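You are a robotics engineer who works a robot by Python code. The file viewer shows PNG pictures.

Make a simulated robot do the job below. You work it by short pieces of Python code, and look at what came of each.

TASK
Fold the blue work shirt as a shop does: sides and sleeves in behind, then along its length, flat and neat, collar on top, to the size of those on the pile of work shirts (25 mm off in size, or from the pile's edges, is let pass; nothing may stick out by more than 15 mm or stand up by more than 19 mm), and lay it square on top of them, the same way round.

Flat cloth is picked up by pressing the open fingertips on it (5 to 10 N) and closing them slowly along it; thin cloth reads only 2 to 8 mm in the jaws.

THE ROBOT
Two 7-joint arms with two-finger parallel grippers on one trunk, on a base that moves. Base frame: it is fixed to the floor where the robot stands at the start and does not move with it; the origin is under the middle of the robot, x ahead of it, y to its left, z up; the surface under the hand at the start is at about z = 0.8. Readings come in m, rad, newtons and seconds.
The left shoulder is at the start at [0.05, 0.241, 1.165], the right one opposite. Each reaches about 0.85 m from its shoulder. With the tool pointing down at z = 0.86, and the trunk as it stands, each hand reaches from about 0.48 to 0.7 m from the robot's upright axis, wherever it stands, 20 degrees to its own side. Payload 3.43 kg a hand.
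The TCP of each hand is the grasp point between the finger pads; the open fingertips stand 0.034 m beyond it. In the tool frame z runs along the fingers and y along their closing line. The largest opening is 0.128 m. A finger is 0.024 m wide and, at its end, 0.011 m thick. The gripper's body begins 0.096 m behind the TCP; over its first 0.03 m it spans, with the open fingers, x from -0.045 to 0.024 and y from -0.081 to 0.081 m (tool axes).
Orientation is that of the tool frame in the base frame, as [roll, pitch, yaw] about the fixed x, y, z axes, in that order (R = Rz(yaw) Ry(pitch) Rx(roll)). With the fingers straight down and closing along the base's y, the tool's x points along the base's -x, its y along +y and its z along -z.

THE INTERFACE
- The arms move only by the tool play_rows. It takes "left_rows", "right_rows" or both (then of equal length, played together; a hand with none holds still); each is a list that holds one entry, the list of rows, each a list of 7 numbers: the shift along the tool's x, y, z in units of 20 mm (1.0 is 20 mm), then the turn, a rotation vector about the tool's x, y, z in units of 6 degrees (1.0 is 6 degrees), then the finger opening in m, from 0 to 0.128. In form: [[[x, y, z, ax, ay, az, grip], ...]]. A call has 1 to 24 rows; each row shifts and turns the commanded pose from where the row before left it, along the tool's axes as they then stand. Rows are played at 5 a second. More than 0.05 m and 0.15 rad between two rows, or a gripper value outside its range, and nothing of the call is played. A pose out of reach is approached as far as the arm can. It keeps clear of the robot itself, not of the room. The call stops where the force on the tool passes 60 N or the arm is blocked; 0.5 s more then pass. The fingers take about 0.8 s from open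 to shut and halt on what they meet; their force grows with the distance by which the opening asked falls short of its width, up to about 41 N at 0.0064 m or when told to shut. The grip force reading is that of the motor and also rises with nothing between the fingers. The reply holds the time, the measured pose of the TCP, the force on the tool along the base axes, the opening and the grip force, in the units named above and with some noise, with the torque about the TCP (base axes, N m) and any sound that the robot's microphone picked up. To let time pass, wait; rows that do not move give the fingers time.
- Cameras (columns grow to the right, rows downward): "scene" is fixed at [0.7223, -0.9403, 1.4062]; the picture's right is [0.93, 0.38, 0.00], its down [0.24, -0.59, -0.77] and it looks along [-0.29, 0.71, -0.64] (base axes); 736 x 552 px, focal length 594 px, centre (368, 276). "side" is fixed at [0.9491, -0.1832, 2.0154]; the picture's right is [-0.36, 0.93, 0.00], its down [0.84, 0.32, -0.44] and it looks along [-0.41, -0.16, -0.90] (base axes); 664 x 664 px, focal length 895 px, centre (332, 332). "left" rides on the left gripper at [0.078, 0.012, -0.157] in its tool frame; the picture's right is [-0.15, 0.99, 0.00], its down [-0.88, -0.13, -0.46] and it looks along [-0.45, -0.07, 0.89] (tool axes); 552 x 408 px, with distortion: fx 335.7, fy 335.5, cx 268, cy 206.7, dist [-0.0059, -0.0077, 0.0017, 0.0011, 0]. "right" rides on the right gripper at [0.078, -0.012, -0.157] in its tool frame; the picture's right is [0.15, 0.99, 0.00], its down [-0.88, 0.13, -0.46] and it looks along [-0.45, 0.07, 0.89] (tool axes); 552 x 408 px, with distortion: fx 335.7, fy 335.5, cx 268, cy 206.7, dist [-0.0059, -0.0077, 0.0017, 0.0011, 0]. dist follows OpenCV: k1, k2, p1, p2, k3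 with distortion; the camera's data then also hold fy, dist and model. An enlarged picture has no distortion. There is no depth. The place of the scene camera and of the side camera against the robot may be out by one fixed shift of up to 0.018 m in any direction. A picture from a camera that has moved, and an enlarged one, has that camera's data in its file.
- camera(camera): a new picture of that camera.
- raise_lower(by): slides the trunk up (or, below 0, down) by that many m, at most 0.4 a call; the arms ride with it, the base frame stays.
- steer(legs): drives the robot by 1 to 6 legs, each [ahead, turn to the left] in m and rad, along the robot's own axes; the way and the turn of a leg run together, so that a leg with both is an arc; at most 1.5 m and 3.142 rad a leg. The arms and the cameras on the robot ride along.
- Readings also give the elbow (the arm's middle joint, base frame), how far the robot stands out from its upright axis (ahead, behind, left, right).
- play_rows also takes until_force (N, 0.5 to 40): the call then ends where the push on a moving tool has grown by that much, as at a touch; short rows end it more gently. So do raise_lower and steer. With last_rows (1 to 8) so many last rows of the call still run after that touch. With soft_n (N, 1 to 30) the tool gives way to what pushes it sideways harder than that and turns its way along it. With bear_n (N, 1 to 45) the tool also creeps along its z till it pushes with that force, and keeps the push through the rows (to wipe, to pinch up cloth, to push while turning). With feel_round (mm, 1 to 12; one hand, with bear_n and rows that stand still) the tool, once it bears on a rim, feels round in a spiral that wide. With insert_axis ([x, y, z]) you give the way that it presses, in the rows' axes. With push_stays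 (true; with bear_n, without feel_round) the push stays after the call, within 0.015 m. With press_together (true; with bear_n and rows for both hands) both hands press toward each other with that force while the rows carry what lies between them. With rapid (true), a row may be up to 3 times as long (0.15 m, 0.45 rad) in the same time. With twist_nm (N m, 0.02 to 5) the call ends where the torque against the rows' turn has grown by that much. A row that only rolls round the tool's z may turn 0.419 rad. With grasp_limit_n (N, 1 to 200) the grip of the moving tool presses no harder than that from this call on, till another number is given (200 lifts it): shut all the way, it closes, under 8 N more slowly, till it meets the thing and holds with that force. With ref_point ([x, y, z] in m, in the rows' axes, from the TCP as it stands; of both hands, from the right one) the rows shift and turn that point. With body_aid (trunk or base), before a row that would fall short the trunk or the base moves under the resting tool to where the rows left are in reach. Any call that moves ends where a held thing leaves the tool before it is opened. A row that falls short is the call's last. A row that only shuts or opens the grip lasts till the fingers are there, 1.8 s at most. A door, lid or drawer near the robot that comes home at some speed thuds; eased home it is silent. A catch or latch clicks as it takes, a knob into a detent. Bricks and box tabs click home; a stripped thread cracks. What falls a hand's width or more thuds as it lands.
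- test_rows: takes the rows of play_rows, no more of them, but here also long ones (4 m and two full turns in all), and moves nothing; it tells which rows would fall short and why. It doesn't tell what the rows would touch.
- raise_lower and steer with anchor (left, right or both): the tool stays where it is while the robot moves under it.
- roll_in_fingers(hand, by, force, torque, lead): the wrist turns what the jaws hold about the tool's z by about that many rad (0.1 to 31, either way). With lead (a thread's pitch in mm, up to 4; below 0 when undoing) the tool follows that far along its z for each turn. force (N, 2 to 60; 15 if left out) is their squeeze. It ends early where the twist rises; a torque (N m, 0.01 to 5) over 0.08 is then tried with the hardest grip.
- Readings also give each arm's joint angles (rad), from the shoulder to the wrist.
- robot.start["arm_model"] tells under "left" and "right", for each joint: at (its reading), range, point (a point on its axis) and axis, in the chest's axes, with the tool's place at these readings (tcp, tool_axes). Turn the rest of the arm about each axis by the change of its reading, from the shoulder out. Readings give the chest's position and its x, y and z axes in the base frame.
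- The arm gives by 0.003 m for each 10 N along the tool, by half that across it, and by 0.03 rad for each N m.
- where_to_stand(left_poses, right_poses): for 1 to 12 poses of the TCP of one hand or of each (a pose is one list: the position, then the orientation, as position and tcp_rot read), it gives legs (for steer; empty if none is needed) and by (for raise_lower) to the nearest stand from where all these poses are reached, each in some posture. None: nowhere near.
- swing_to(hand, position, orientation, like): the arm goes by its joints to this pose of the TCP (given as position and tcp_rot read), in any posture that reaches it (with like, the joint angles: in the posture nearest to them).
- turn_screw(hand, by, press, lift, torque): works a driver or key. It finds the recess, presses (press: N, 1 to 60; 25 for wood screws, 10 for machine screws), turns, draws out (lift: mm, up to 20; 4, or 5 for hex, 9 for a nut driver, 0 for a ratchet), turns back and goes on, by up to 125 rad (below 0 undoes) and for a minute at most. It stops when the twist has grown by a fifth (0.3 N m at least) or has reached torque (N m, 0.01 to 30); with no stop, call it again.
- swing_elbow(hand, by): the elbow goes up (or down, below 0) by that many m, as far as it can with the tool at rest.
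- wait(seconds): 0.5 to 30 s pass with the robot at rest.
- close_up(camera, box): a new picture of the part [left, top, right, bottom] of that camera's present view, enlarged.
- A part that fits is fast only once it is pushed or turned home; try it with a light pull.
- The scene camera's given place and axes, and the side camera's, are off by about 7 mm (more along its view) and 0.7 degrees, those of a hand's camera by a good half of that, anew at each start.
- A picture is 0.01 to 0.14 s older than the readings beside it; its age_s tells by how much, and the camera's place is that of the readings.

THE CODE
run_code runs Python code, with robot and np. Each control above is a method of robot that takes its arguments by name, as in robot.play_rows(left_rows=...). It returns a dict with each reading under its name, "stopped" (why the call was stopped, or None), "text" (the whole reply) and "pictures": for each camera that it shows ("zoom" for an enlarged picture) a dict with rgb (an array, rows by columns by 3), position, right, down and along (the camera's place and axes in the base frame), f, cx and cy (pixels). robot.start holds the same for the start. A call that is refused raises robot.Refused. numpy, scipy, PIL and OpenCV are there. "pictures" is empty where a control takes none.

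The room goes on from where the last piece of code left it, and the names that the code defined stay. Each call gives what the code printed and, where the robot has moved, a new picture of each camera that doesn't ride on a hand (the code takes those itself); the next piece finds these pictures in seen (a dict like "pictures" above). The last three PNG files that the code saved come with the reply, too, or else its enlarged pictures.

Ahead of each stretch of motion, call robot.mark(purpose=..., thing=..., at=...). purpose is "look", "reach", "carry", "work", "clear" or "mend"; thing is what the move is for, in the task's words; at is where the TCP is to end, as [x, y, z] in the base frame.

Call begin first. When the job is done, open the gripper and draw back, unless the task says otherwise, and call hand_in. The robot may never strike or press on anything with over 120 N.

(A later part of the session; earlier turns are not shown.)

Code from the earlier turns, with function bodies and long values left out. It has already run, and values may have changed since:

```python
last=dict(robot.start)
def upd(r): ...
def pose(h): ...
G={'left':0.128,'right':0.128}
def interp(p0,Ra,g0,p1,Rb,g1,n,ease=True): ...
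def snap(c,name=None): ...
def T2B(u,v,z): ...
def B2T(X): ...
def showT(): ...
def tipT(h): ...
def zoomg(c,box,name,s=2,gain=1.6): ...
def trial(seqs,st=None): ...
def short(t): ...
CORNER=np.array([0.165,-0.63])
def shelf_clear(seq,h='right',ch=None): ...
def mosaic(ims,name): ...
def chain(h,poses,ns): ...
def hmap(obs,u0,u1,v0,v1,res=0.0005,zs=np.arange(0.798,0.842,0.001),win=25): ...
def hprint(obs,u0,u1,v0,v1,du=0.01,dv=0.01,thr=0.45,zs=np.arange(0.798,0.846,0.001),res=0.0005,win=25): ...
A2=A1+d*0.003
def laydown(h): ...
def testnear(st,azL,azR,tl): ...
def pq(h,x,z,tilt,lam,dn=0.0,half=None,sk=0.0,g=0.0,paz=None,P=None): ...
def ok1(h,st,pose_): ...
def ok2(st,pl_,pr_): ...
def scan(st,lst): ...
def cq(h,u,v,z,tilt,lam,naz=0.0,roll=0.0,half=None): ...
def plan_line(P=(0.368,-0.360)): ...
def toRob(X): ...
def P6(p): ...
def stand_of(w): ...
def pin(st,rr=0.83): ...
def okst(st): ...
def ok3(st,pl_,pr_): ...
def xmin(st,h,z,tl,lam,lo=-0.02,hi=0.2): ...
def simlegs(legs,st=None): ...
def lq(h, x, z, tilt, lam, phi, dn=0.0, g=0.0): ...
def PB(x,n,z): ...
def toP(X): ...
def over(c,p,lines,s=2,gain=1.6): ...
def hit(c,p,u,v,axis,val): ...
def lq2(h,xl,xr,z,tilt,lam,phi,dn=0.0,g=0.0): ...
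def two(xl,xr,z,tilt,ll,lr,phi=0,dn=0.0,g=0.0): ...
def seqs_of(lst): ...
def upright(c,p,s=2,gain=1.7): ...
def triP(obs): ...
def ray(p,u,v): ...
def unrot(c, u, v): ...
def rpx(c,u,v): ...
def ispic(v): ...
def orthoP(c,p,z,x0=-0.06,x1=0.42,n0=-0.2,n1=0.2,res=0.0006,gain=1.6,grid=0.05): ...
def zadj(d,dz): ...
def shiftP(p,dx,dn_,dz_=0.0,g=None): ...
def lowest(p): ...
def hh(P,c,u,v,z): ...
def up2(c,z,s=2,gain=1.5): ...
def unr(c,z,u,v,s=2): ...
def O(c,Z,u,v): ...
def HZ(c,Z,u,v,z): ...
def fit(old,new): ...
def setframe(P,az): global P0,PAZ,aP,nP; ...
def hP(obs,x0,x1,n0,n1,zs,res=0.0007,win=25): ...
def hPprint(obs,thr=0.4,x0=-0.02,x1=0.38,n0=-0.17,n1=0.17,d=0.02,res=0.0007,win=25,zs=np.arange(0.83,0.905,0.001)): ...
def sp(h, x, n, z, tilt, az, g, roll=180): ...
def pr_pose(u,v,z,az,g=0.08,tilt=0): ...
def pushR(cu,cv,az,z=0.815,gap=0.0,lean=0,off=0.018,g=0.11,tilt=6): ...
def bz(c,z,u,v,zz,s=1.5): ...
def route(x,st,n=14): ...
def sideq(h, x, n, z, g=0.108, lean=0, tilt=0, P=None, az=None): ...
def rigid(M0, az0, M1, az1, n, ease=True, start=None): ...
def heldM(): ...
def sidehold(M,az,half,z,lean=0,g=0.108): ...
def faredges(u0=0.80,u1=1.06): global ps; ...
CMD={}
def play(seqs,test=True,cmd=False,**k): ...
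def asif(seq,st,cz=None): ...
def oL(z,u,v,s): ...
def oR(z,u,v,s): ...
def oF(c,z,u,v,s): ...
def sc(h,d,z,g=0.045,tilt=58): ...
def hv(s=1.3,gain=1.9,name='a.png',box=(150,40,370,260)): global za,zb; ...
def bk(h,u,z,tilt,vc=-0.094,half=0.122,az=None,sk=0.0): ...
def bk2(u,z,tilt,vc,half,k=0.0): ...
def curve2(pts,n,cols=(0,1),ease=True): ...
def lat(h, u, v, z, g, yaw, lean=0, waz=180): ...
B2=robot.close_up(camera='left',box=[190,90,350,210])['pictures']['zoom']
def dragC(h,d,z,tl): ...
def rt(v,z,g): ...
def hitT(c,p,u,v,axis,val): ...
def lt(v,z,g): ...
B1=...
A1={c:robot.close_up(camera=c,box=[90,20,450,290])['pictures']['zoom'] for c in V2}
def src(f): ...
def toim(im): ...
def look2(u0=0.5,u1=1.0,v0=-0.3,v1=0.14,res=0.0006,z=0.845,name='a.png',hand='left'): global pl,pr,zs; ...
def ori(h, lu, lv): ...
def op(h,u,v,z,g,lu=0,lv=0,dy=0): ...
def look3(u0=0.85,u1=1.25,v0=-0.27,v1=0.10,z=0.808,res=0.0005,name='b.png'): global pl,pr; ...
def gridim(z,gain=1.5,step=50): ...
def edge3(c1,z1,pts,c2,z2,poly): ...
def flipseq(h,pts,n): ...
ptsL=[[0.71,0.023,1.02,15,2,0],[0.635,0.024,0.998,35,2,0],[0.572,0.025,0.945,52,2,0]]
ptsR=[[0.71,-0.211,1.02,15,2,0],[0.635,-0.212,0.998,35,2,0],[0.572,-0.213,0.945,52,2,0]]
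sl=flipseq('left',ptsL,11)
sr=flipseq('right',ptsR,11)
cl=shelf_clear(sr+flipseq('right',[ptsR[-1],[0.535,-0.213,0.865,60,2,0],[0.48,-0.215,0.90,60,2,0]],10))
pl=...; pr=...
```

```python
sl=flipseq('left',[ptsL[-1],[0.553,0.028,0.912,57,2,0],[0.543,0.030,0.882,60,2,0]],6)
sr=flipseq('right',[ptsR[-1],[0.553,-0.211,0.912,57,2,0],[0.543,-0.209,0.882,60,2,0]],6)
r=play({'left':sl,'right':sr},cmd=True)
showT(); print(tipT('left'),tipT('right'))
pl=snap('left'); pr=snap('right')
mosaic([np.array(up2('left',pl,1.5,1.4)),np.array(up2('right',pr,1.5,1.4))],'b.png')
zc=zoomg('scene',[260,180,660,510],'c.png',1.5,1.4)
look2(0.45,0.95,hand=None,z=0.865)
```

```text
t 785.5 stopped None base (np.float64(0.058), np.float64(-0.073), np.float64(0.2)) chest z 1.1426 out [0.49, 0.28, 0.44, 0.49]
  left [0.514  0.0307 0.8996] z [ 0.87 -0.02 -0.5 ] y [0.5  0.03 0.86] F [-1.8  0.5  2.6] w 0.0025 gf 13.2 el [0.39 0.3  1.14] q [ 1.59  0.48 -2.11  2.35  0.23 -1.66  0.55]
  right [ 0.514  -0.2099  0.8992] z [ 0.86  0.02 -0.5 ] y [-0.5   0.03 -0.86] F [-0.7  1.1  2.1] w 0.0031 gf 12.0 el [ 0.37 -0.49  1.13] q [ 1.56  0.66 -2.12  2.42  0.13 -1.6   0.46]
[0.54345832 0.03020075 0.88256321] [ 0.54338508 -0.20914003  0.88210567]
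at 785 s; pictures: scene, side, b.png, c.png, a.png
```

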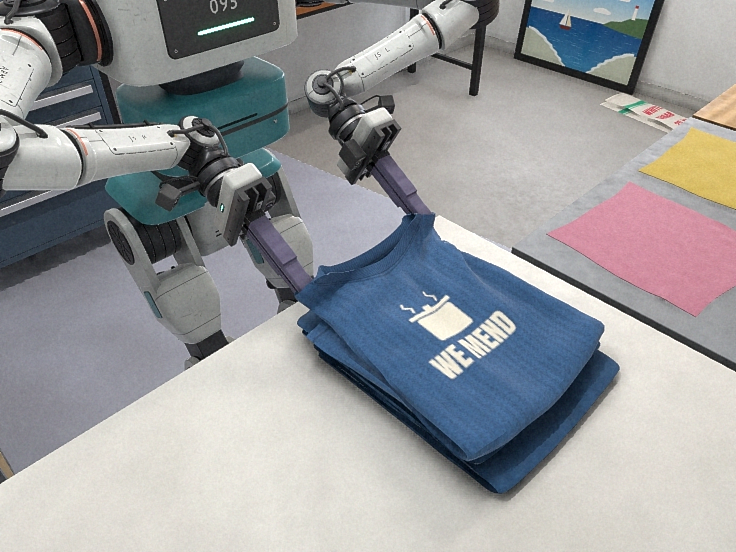

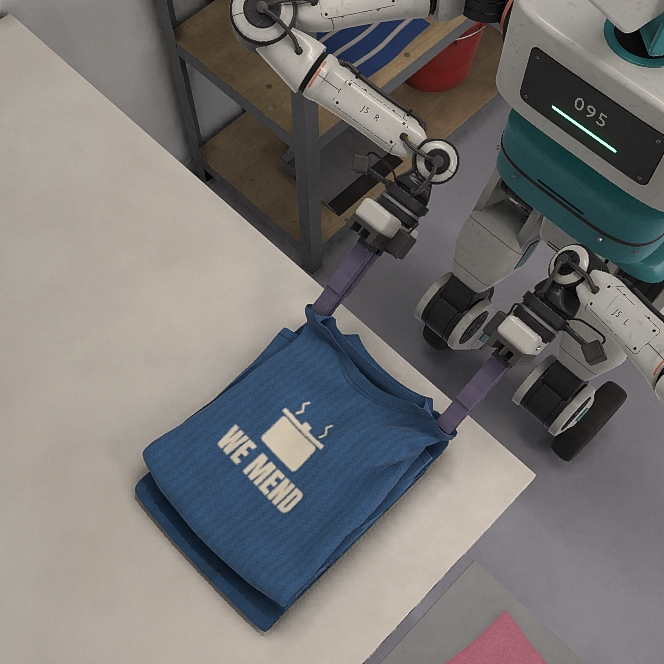

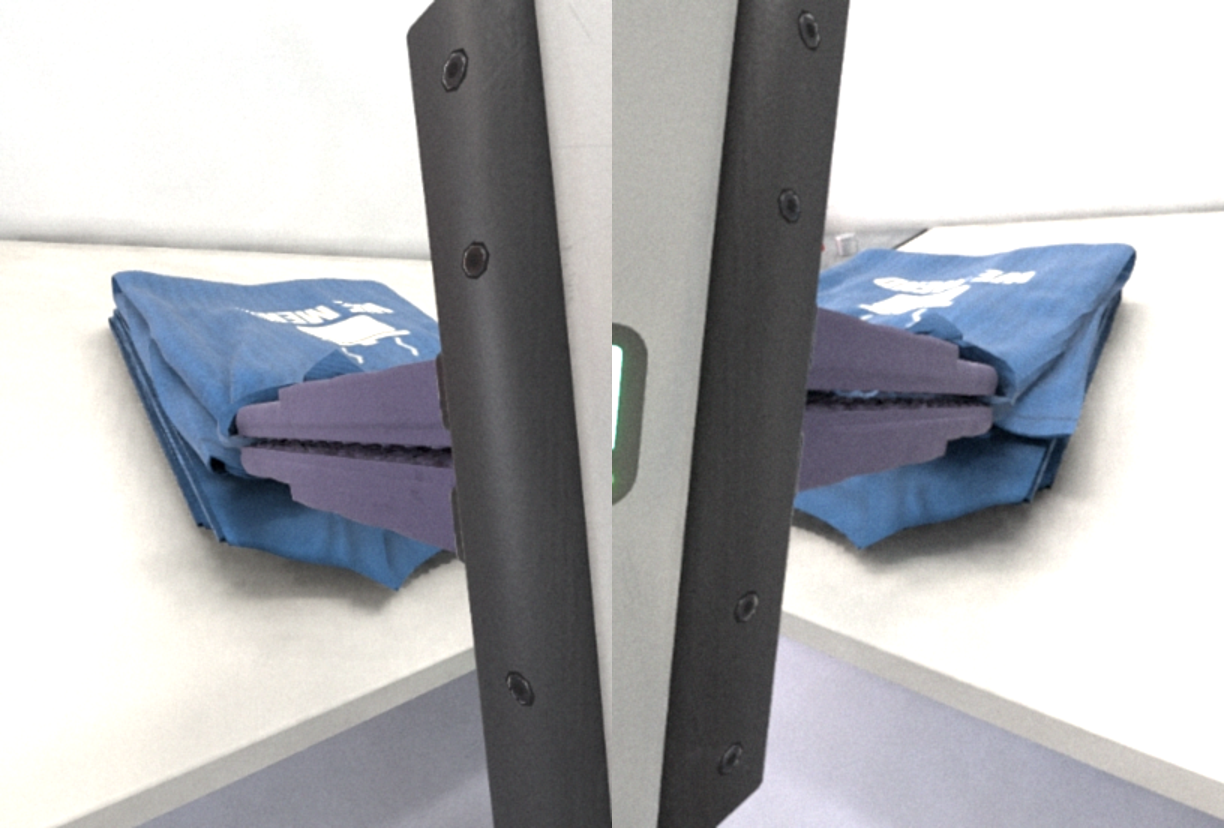

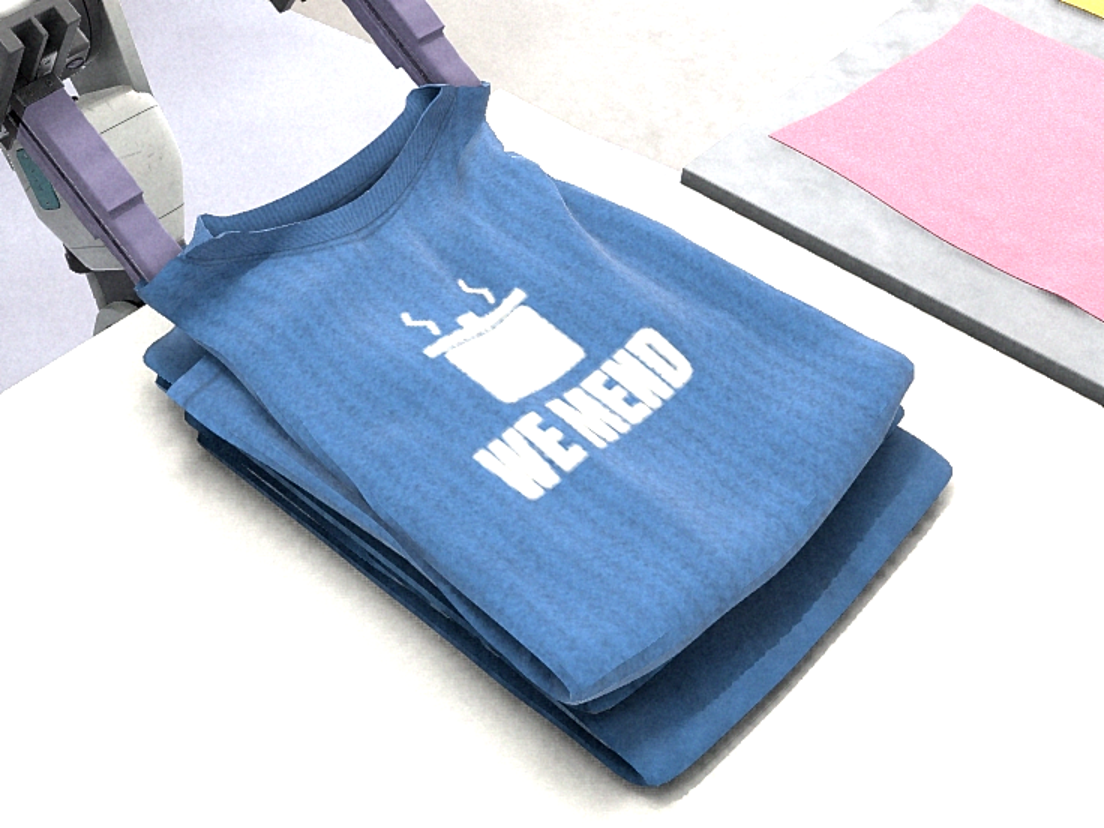

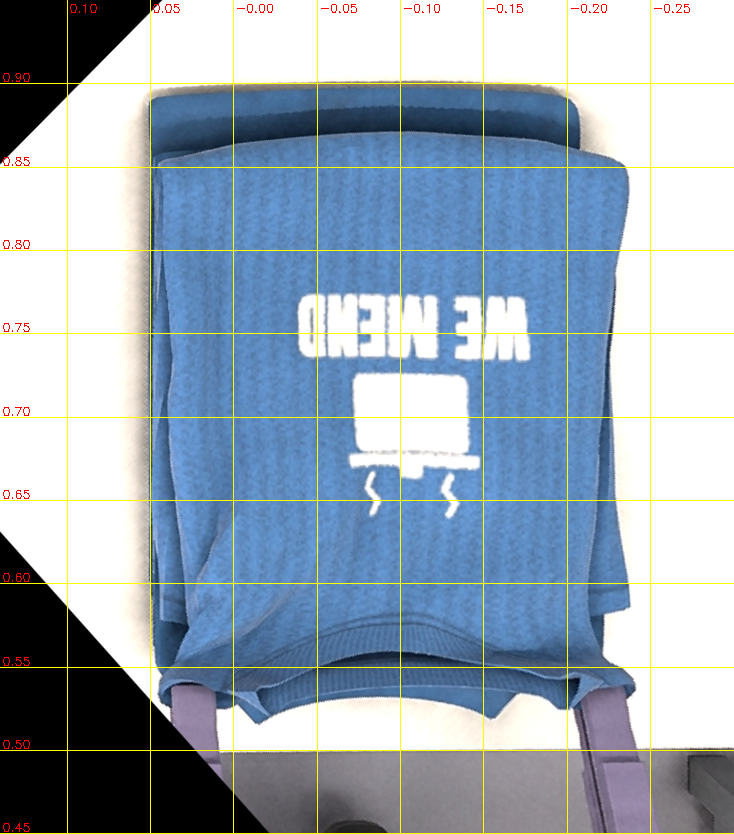

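```python
sl=chain('left',[op('left',0.541,0.028,0.854,0.0,62,2),op('left',0.541,0.027,0.854,0.014,62,2),op('left',0.541,0.027,0.854,0.014,62,2)],[4,1,1])
sr=chain('right',[op('right',0.541,-0.210,0.854,0.0,62,2),op('right',0.541,-0.209,0.854,0.014,62,2),op('right',0.541,-0.209,0.854,0.014,62,2)],[4,1,1])
sl2=interp(*sl[-1],*op('left',0.505,0.029,0.858,0.014,60,2),4)+interp(*op('left',0.505,0.029,0.858,0.014,60,2),*op('left',0.50,0.04,0.92,0.014,45,2),4)
sr2=interp(*sr[-1],*op('right',0.505,-0.211,0.858,0.014,60,2),4)+interp(*op('right',0.505,-0.211,0.858,0.014,60,2),*op('right',0.50,-0.222,0.92,0.014,45,2),4)
print(short(trial({'left':sl+sl2,'right':sr+sr2})))
```

```text
right hand would fall short: row 12, 13, 14 (row 12: joint 4 at its end (1 is at the shoulder); short by 0.02 m and 0.07 rad; the last pose is in reach with the trunk moved by 0.05 m)
at 785 s; pictures: scene, side
```

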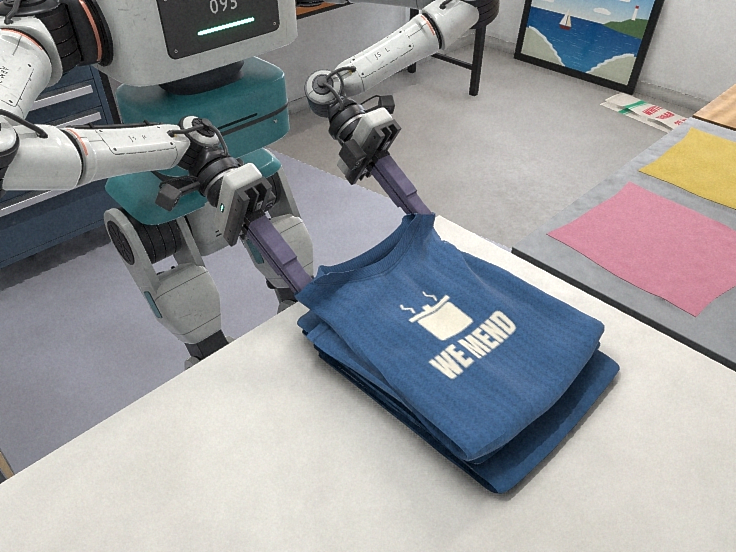

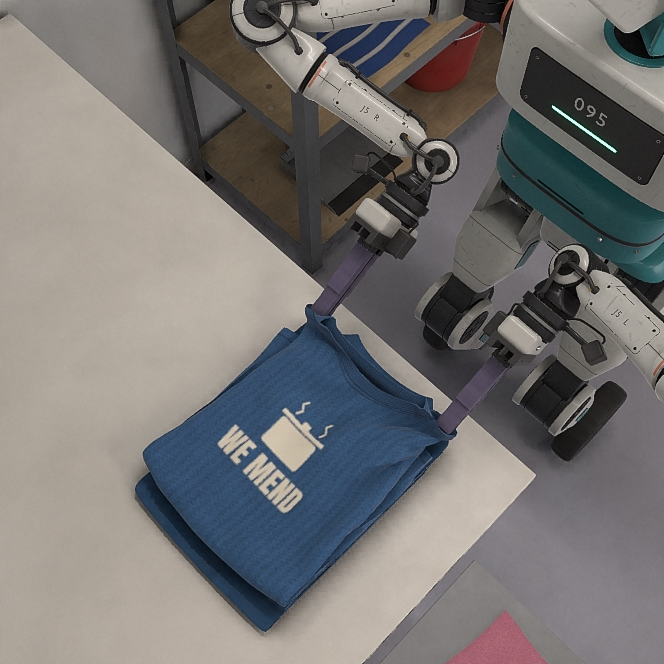

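```python
r=play({'left':sl,'right':sr},cmd=True)
showT()
robot.mark(purpose='clear',thing='shoulders of the blue work shirt',at=T2B(0.475,0.029,0.875).tolist())
r=play({'left':sl2[:4],'right':sr2[:4]},cmd=True)
showT(); print(tipT('left'),tipT('right'))
pl=snap('left'); pr=snap('right')
mosaic([np.array(up2('left',pl,1.5,1.4)),np.array(up2('right',pr,1.5,1.4))],'b.png')
zc=zoomg('scene',[260,180,660,510],'c.png',1.5,1.4)
look2(0.45,0.95,hand=None,z=0.855)
```

```text
t 786.7 stopped None base (np.float64(0.058), np.float64(-0.073), np.float64(0.2)) chest z 1.1407 out [0.49, 0.28, 0.42, 0.48]
  left [0.5117 0.0291 0.8709] z [ 0.88 -0.02 -0.47] y [0.47 0.03 0.88] F [-3.1  4.8  2.1] w 0.0133 gf 0.0 el [0.4  0.29 1.12] q [ 1.52  0.43 -2.19  2.3   0.11 -1.69  0.61]
  right [ 0.5113 -0.2107  0.871 ] z [ 0.88  0.02 -0.47] y [-0.47  0.03 -0.88] F [ 0.7 -1.5  2.3] w 0.014 gf 0.0 el [ 0.37 -0.48  1.1 ] q [ 1.47  0.63 -2.17  2.37 -0.01 -1.63  0.51]
t 788.1 stopped None base (np.float64(0.058), np.float64(-0.073), np.float64(0.2)) chest z 1.1405 out [0.45, 0.28, 0.42, 0.48]
  left [0.4754 0.0308 0.8757] z [ 0.87 -0.02 -0.5 ] y [0.5  0.03 0.87] F [-0.8  4.7 -1.5] w 0.0137 gf 0.1 el [0.4  0.28 1.11] q [ 1.5   0.42 -2.18  2.41  0.13 -1.8   0.62]
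  right [ 0.4758 -0.2124  0.8754] z [ 0.87  0.02 -0.49] y [-0.49  0.03 -0.87] F [0.6 0.5 2. ] w 0.014 gf 0.0 el [ 0.37 -0.48  1.1 ] q [ 1.46  0.62 -2.19  2.47 -0.   -1.74  0.52]
[0.504831   0.03010335 0.85875148] [ 0.50540897 -0.2118462   0.85862849]
at 788 s; pictures: scene, side, b.png, c.png, a.png
```

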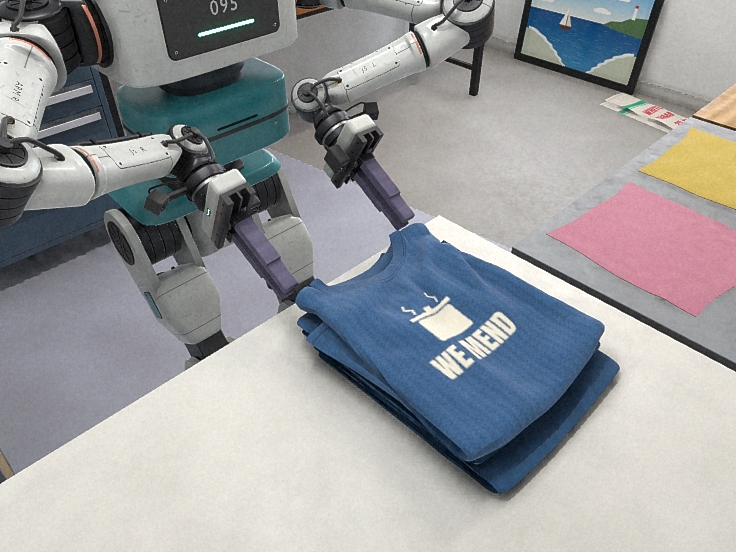

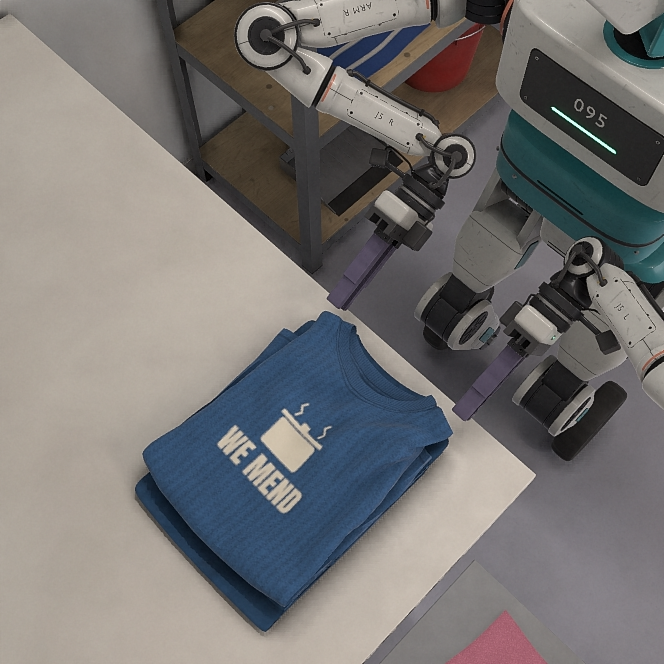

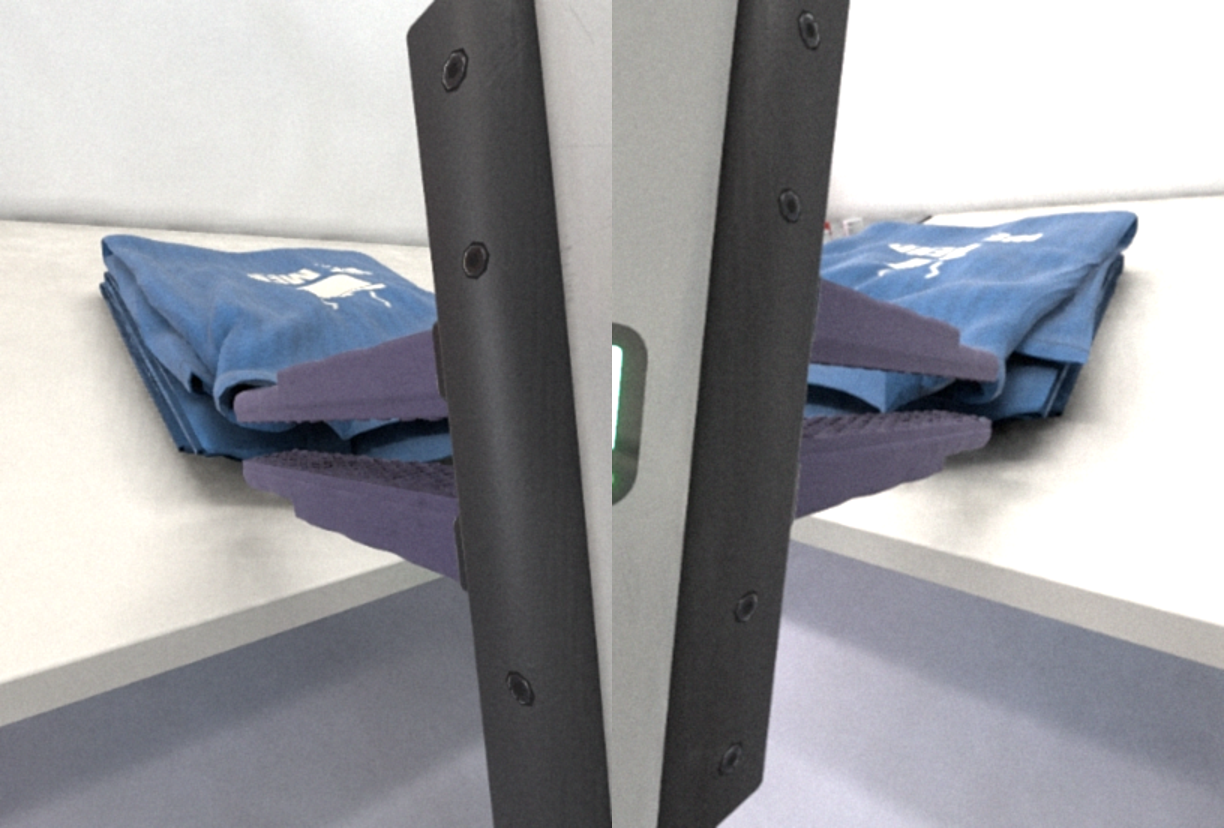

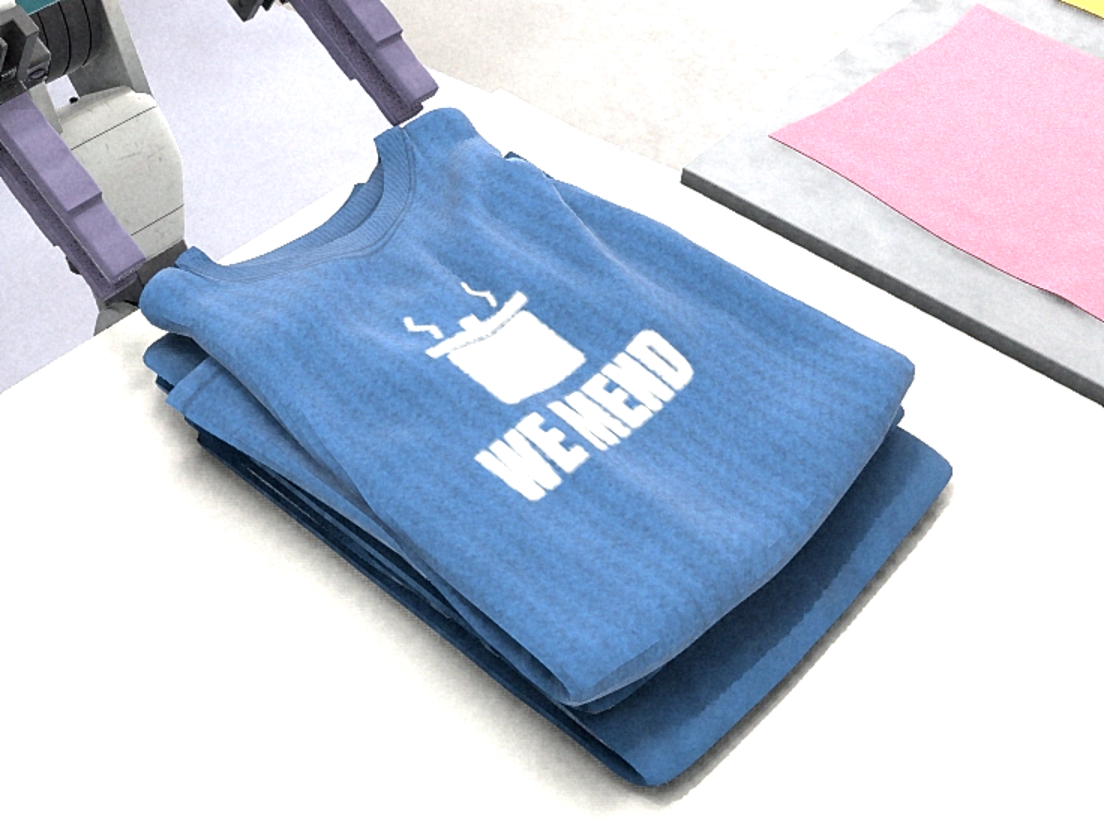

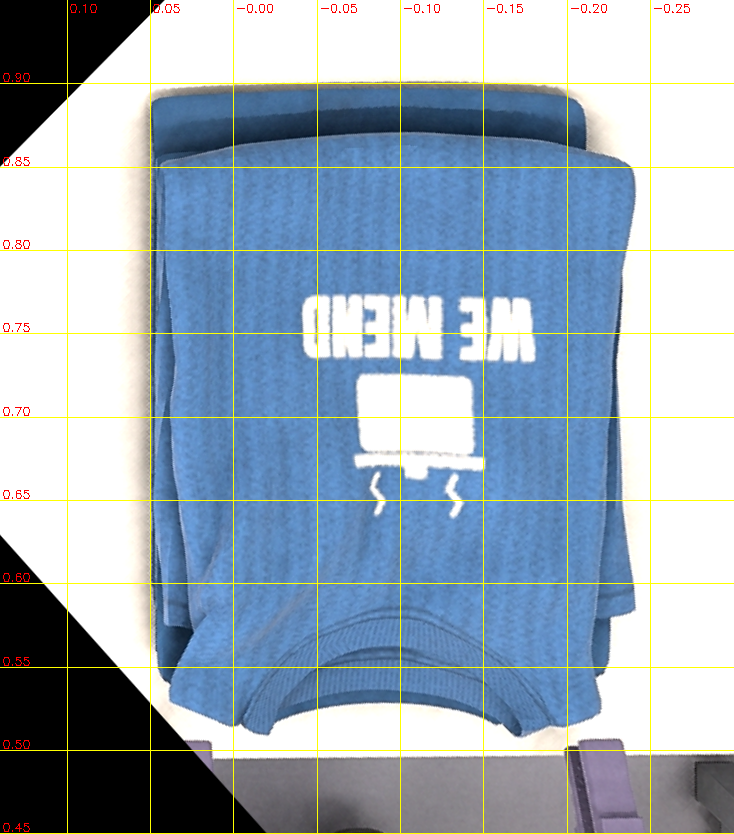

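```python
zL=robot.close_up(camera='left',box=[200,40,420,290])['pictures']['zoom']
zR=robot.close_up(camera='right',box=[130,100,350,370])['pictures']['zoom']
zL=robot.close_up(camera='left',box=[220,50,410,300])['pictures']['zoom']
zR=robot.close_up(camera='right',box=[130,50,320,300])['pictures']['zoom']
mosaic([np.array(up2('left',zL,1.8,1.5)),np.array(up2('right',zR,1.8,1.5))],'a.png')
zs=robot.close_up(camera='side',box=[125,300,465,640])['pictures']['zoom']
zc=robot.close_up(camera='scene',box=[280,210,640,500])['pictures']['zoom']
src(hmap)
H,S=hprint([('side',zs),('scene',zc)],0.50,0.88,-0.245,0.055,du=0.01,dv=0.01,zs=np.arange(0.834,0.895,0.001),res=0.0005,win=41,thr=0.35)
```

```text
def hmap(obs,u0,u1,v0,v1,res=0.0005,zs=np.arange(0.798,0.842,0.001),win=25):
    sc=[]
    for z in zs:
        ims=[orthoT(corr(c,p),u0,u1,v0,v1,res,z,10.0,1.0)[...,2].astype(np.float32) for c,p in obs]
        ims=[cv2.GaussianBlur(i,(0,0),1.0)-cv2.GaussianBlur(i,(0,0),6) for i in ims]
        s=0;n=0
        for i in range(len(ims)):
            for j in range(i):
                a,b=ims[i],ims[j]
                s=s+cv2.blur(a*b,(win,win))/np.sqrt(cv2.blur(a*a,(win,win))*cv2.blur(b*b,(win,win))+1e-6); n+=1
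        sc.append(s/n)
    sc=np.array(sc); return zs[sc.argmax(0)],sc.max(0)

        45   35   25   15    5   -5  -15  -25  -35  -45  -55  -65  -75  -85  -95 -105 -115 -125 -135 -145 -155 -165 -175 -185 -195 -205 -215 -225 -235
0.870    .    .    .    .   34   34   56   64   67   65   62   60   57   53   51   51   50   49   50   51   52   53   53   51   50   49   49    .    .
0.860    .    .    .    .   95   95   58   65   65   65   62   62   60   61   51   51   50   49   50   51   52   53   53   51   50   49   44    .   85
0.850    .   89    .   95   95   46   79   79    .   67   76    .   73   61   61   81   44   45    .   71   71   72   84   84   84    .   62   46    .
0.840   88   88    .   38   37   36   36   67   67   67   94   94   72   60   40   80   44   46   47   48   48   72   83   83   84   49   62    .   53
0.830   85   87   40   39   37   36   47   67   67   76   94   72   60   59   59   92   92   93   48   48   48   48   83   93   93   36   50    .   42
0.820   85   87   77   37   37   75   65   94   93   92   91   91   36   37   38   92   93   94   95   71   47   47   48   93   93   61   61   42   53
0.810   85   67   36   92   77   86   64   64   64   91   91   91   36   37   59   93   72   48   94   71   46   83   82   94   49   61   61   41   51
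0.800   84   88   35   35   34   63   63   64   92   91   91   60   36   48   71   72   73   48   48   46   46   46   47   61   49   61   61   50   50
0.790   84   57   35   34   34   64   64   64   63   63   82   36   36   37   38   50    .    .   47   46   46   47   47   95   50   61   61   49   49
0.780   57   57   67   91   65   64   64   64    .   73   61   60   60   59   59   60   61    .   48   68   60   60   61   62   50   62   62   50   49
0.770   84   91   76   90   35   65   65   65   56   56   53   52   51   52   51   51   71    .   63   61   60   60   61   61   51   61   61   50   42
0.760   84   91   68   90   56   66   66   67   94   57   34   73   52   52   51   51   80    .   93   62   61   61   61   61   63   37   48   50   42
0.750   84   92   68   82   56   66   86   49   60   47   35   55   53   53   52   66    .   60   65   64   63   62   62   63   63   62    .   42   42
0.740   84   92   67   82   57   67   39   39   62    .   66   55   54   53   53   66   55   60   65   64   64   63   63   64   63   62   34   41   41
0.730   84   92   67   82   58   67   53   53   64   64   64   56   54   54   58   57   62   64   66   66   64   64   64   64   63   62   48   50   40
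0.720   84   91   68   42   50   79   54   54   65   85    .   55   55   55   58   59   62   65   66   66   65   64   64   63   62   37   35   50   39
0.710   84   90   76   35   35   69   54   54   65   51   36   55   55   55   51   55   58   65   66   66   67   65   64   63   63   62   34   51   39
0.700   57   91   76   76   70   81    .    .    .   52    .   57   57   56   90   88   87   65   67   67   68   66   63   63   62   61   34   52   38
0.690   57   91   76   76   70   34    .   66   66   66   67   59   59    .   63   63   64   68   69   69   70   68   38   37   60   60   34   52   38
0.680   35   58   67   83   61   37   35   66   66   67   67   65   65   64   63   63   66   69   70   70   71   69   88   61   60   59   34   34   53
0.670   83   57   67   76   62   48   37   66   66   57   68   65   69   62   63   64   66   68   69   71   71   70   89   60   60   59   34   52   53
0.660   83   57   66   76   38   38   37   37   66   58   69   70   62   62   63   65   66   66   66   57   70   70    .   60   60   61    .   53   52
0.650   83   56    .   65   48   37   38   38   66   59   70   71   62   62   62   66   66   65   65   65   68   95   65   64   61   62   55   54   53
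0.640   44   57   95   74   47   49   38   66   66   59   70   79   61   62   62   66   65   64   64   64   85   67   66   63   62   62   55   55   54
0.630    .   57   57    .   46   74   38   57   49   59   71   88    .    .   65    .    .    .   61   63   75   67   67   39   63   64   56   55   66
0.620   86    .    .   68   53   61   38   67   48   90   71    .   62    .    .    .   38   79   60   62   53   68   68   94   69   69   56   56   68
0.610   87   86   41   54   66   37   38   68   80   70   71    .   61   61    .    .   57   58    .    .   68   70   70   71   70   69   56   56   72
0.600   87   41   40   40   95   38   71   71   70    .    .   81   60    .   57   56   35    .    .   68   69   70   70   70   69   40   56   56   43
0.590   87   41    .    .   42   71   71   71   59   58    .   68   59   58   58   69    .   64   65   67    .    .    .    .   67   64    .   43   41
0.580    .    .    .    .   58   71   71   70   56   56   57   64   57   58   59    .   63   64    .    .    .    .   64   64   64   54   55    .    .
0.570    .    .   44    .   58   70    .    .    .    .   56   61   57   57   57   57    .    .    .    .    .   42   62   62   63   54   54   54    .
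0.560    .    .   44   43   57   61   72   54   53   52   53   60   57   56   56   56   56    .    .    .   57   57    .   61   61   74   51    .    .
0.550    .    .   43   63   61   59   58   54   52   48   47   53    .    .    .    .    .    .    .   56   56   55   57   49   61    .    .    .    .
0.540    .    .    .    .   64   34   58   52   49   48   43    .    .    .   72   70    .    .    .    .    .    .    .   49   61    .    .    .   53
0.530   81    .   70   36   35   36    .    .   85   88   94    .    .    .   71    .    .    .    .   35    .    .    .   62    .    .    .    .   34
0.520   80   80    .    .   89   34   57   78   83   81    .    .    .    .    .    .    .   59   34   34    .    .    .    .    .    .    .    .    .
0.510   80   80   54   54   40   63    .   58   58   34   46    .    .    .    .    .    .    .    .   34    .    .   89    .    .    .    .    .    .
at 788 s; pictures: a.png
```

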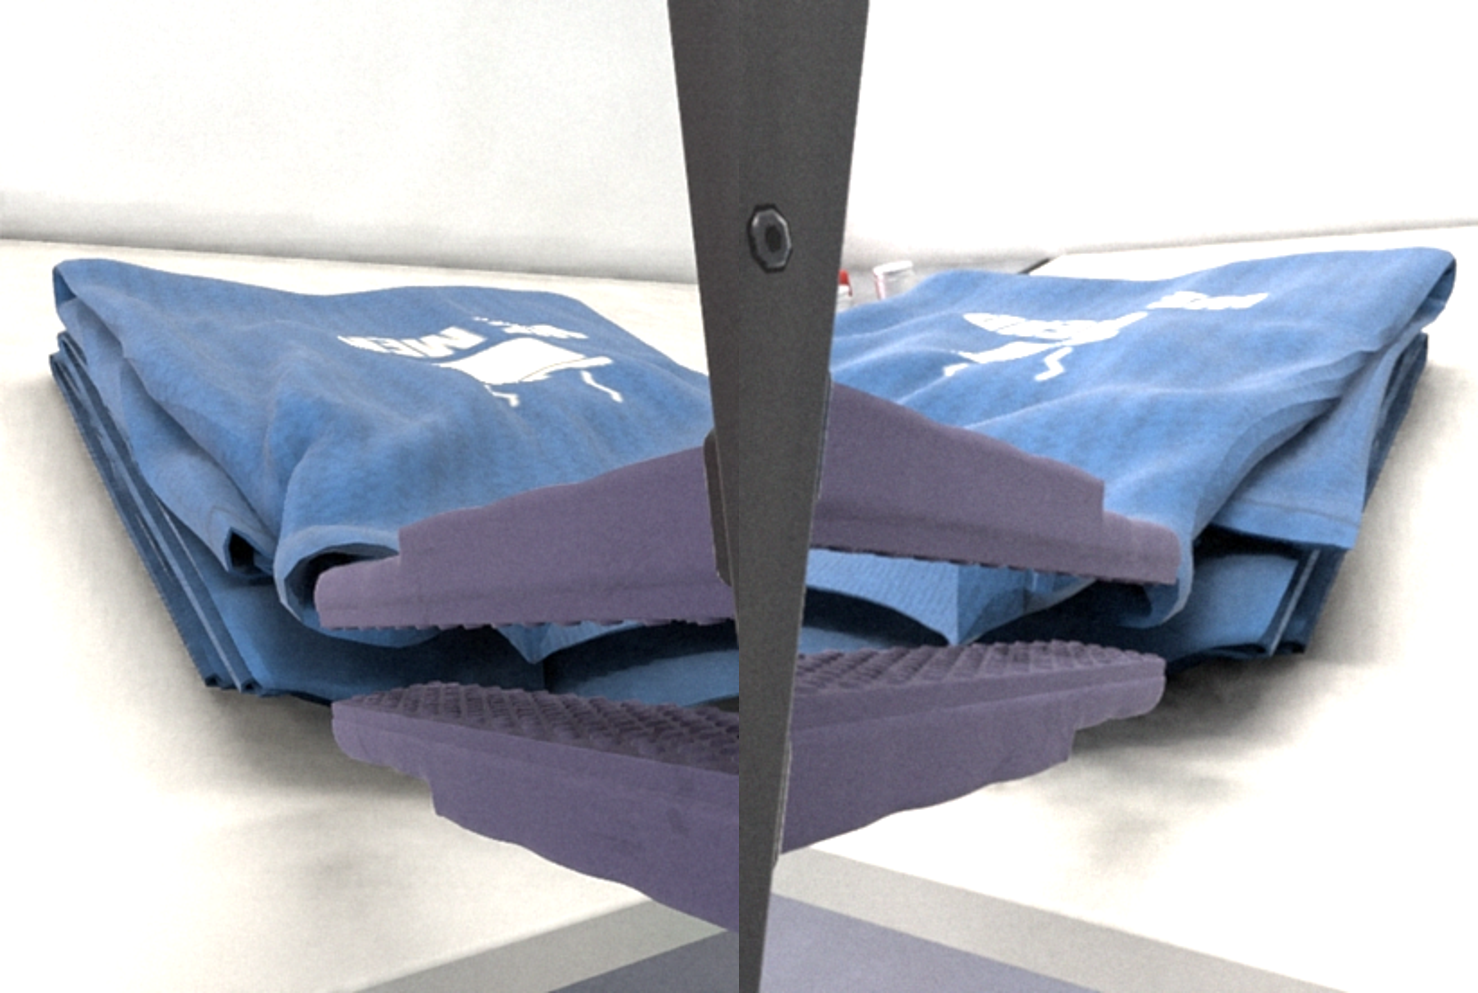

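```python
low={'L':zL,'R':zR}
robot.mark(purpose='reach',thing='high places on the folded blue work shirt',at=T2B(0.72,0.03,0.985).tolist())
cc=curve2([[0.505,0.858,60],[0.507,0.895,45],[0.53,0.935,25],[0.57,0.955,5]],12)
sl=[op('left',p[0],0.03,p[1],0.0,p[2],2) for p in cc]; sr=[op('right',p[0],-0.215,p[1],0.0,p[2],2) for p in cc]
print(short(trial({'left':sl,'right':sr})))
r=play({'left':sl,'right':sr},cmd=True)
def hz(c): 
    return [robot.close_up(camera=c,box=b)['pictures']['zoom'] for b in ([0,0,552,300],)][0]
A1=snap('left'); B1=snap('right')
upd(robot.steer(legs=[[0.16,0.0]]))
for h in('left','right'): CMD[h]=(*pose(h),G[h])
A2=snap('left'); B2=snap('right')
showT(); print(B2T(last['chest position']).round(4),tipT('left'),tipT('right'))
mosaic([np.array(up2('left',A1,1.0,1.4)),np.array(up2('left',A2,1.0,1.4)),np.array(up2('right',B1,1.0,1.4)),np.array(up2('right',B2,1.0,1.4))],'a.png')
```

```text
every row is in reach
right hand would fall short: row 3 (row 3: joint 4 at its end (1 is at the shoulder); short by 0.014 m and 0.07 rad; another posture of the arm reaches the last pose; with body_aid the robot looks for a place from which the rows are in reach)
Traceback (most recent call last):
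  File "code344", line 7, in <module>
    r=play({'left':sl,'right':sr},cmd=True)
  File "code242", line 6, in play
    if not t.startswith('every'): print(t); raise Exception('short')
                                            ^^^^^^^^^^^^^^^^^^^^^^^^
Exception: short
at 788 s; pictures: scene, side
```

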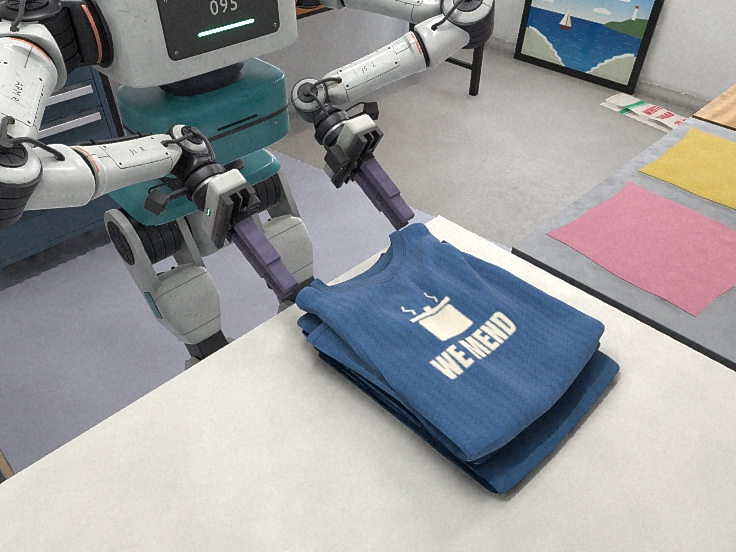

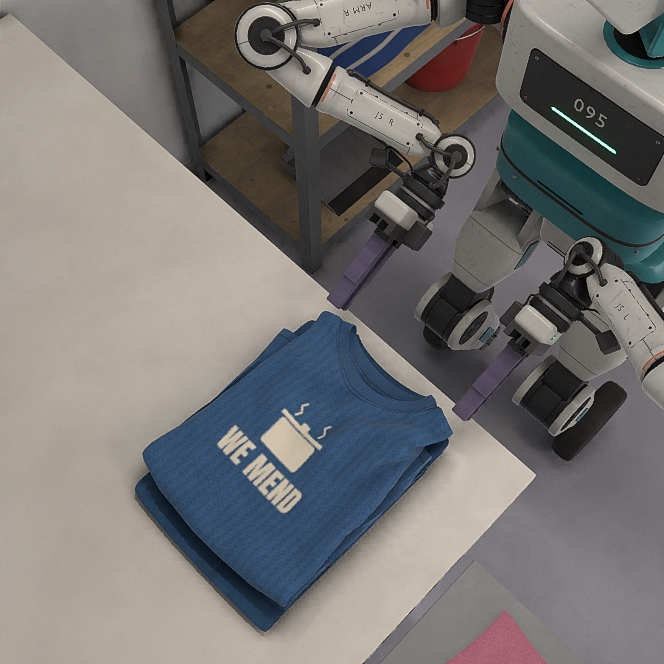

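```python
cc=[[0.506,0.861,56],[0.507,0.867,49],[0.508,0.877,42],[0.511,0.892,35],[0.517,0.908,28],[0.526,0.924,22],[0.538,0.938,16],[0.551,0.948,11],[0.563,0.953,7],[0.57,0.955,5]]
sl=[op('left',p[0],0.03,p[1],0.0,p[2],2) for p in cc]; sr=[op('right',p[0],-0.215,p[1],0.0,p[2],2) for p in cc]
r=play({'left':sl,'right':sr},cmd=True)
A1=snap('left'); B1=snap('right')
upd(robot.steer(legs=[[0.16,0.0]]))
for h in('left','right'): CMD[h]=(*pose(h),G[h])
A2=snap('left'); B2=snap('right')
showT(); print(B2T(last['chest position']).round(4),tipT('left'),tipT('right'))
mosaic([np.array(up2('left',A1,1.0,1.4)),np.array(up2('left',A2,1.0,1.4)),np.array(up2('right',B1,1.0,1.4)),np.array(up2('right',B2,1.0,1.4))],'a.png')
```

```text
t 792.4 stopped None base (np.float64(0.226), np.float64(-0.072), np.float64(0.4)) chest z 1.1407 out [0.56, 0.28, 0.43, 0.46]
  left [0.7284 0.0334 0.989 ] z [ 0.09 -0.04 -1.  ] y [1.   0.   0.09] F [-3.3  2.3 -1.4] w 0.0 gf 14.7 el [0.55 0.3  1.21] q [ 1.81  0.47 -1.64  1.56  1.73 -1.54 -0.5 ]
  right [ 0.7297 -0.2156  0.9895] z [ 0.09  0.04 -1.  ] y [-1.   -0.   -0.09] F [-0.1 -0.5  1.3] w 0.0 gf 5.5 el [ 0.53 -0.47  1.21] q [ 1.85  0.59 -1.7   1.61  1.75 -1.52 -0.56]
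[ 0.2224 -0.0708  1.1407] [0.73133936 0.03225426 0.95515109] [ 0.73255717 -0.21435567  0.95564521]
at 792 s; pictures: scene, side, a.png
```

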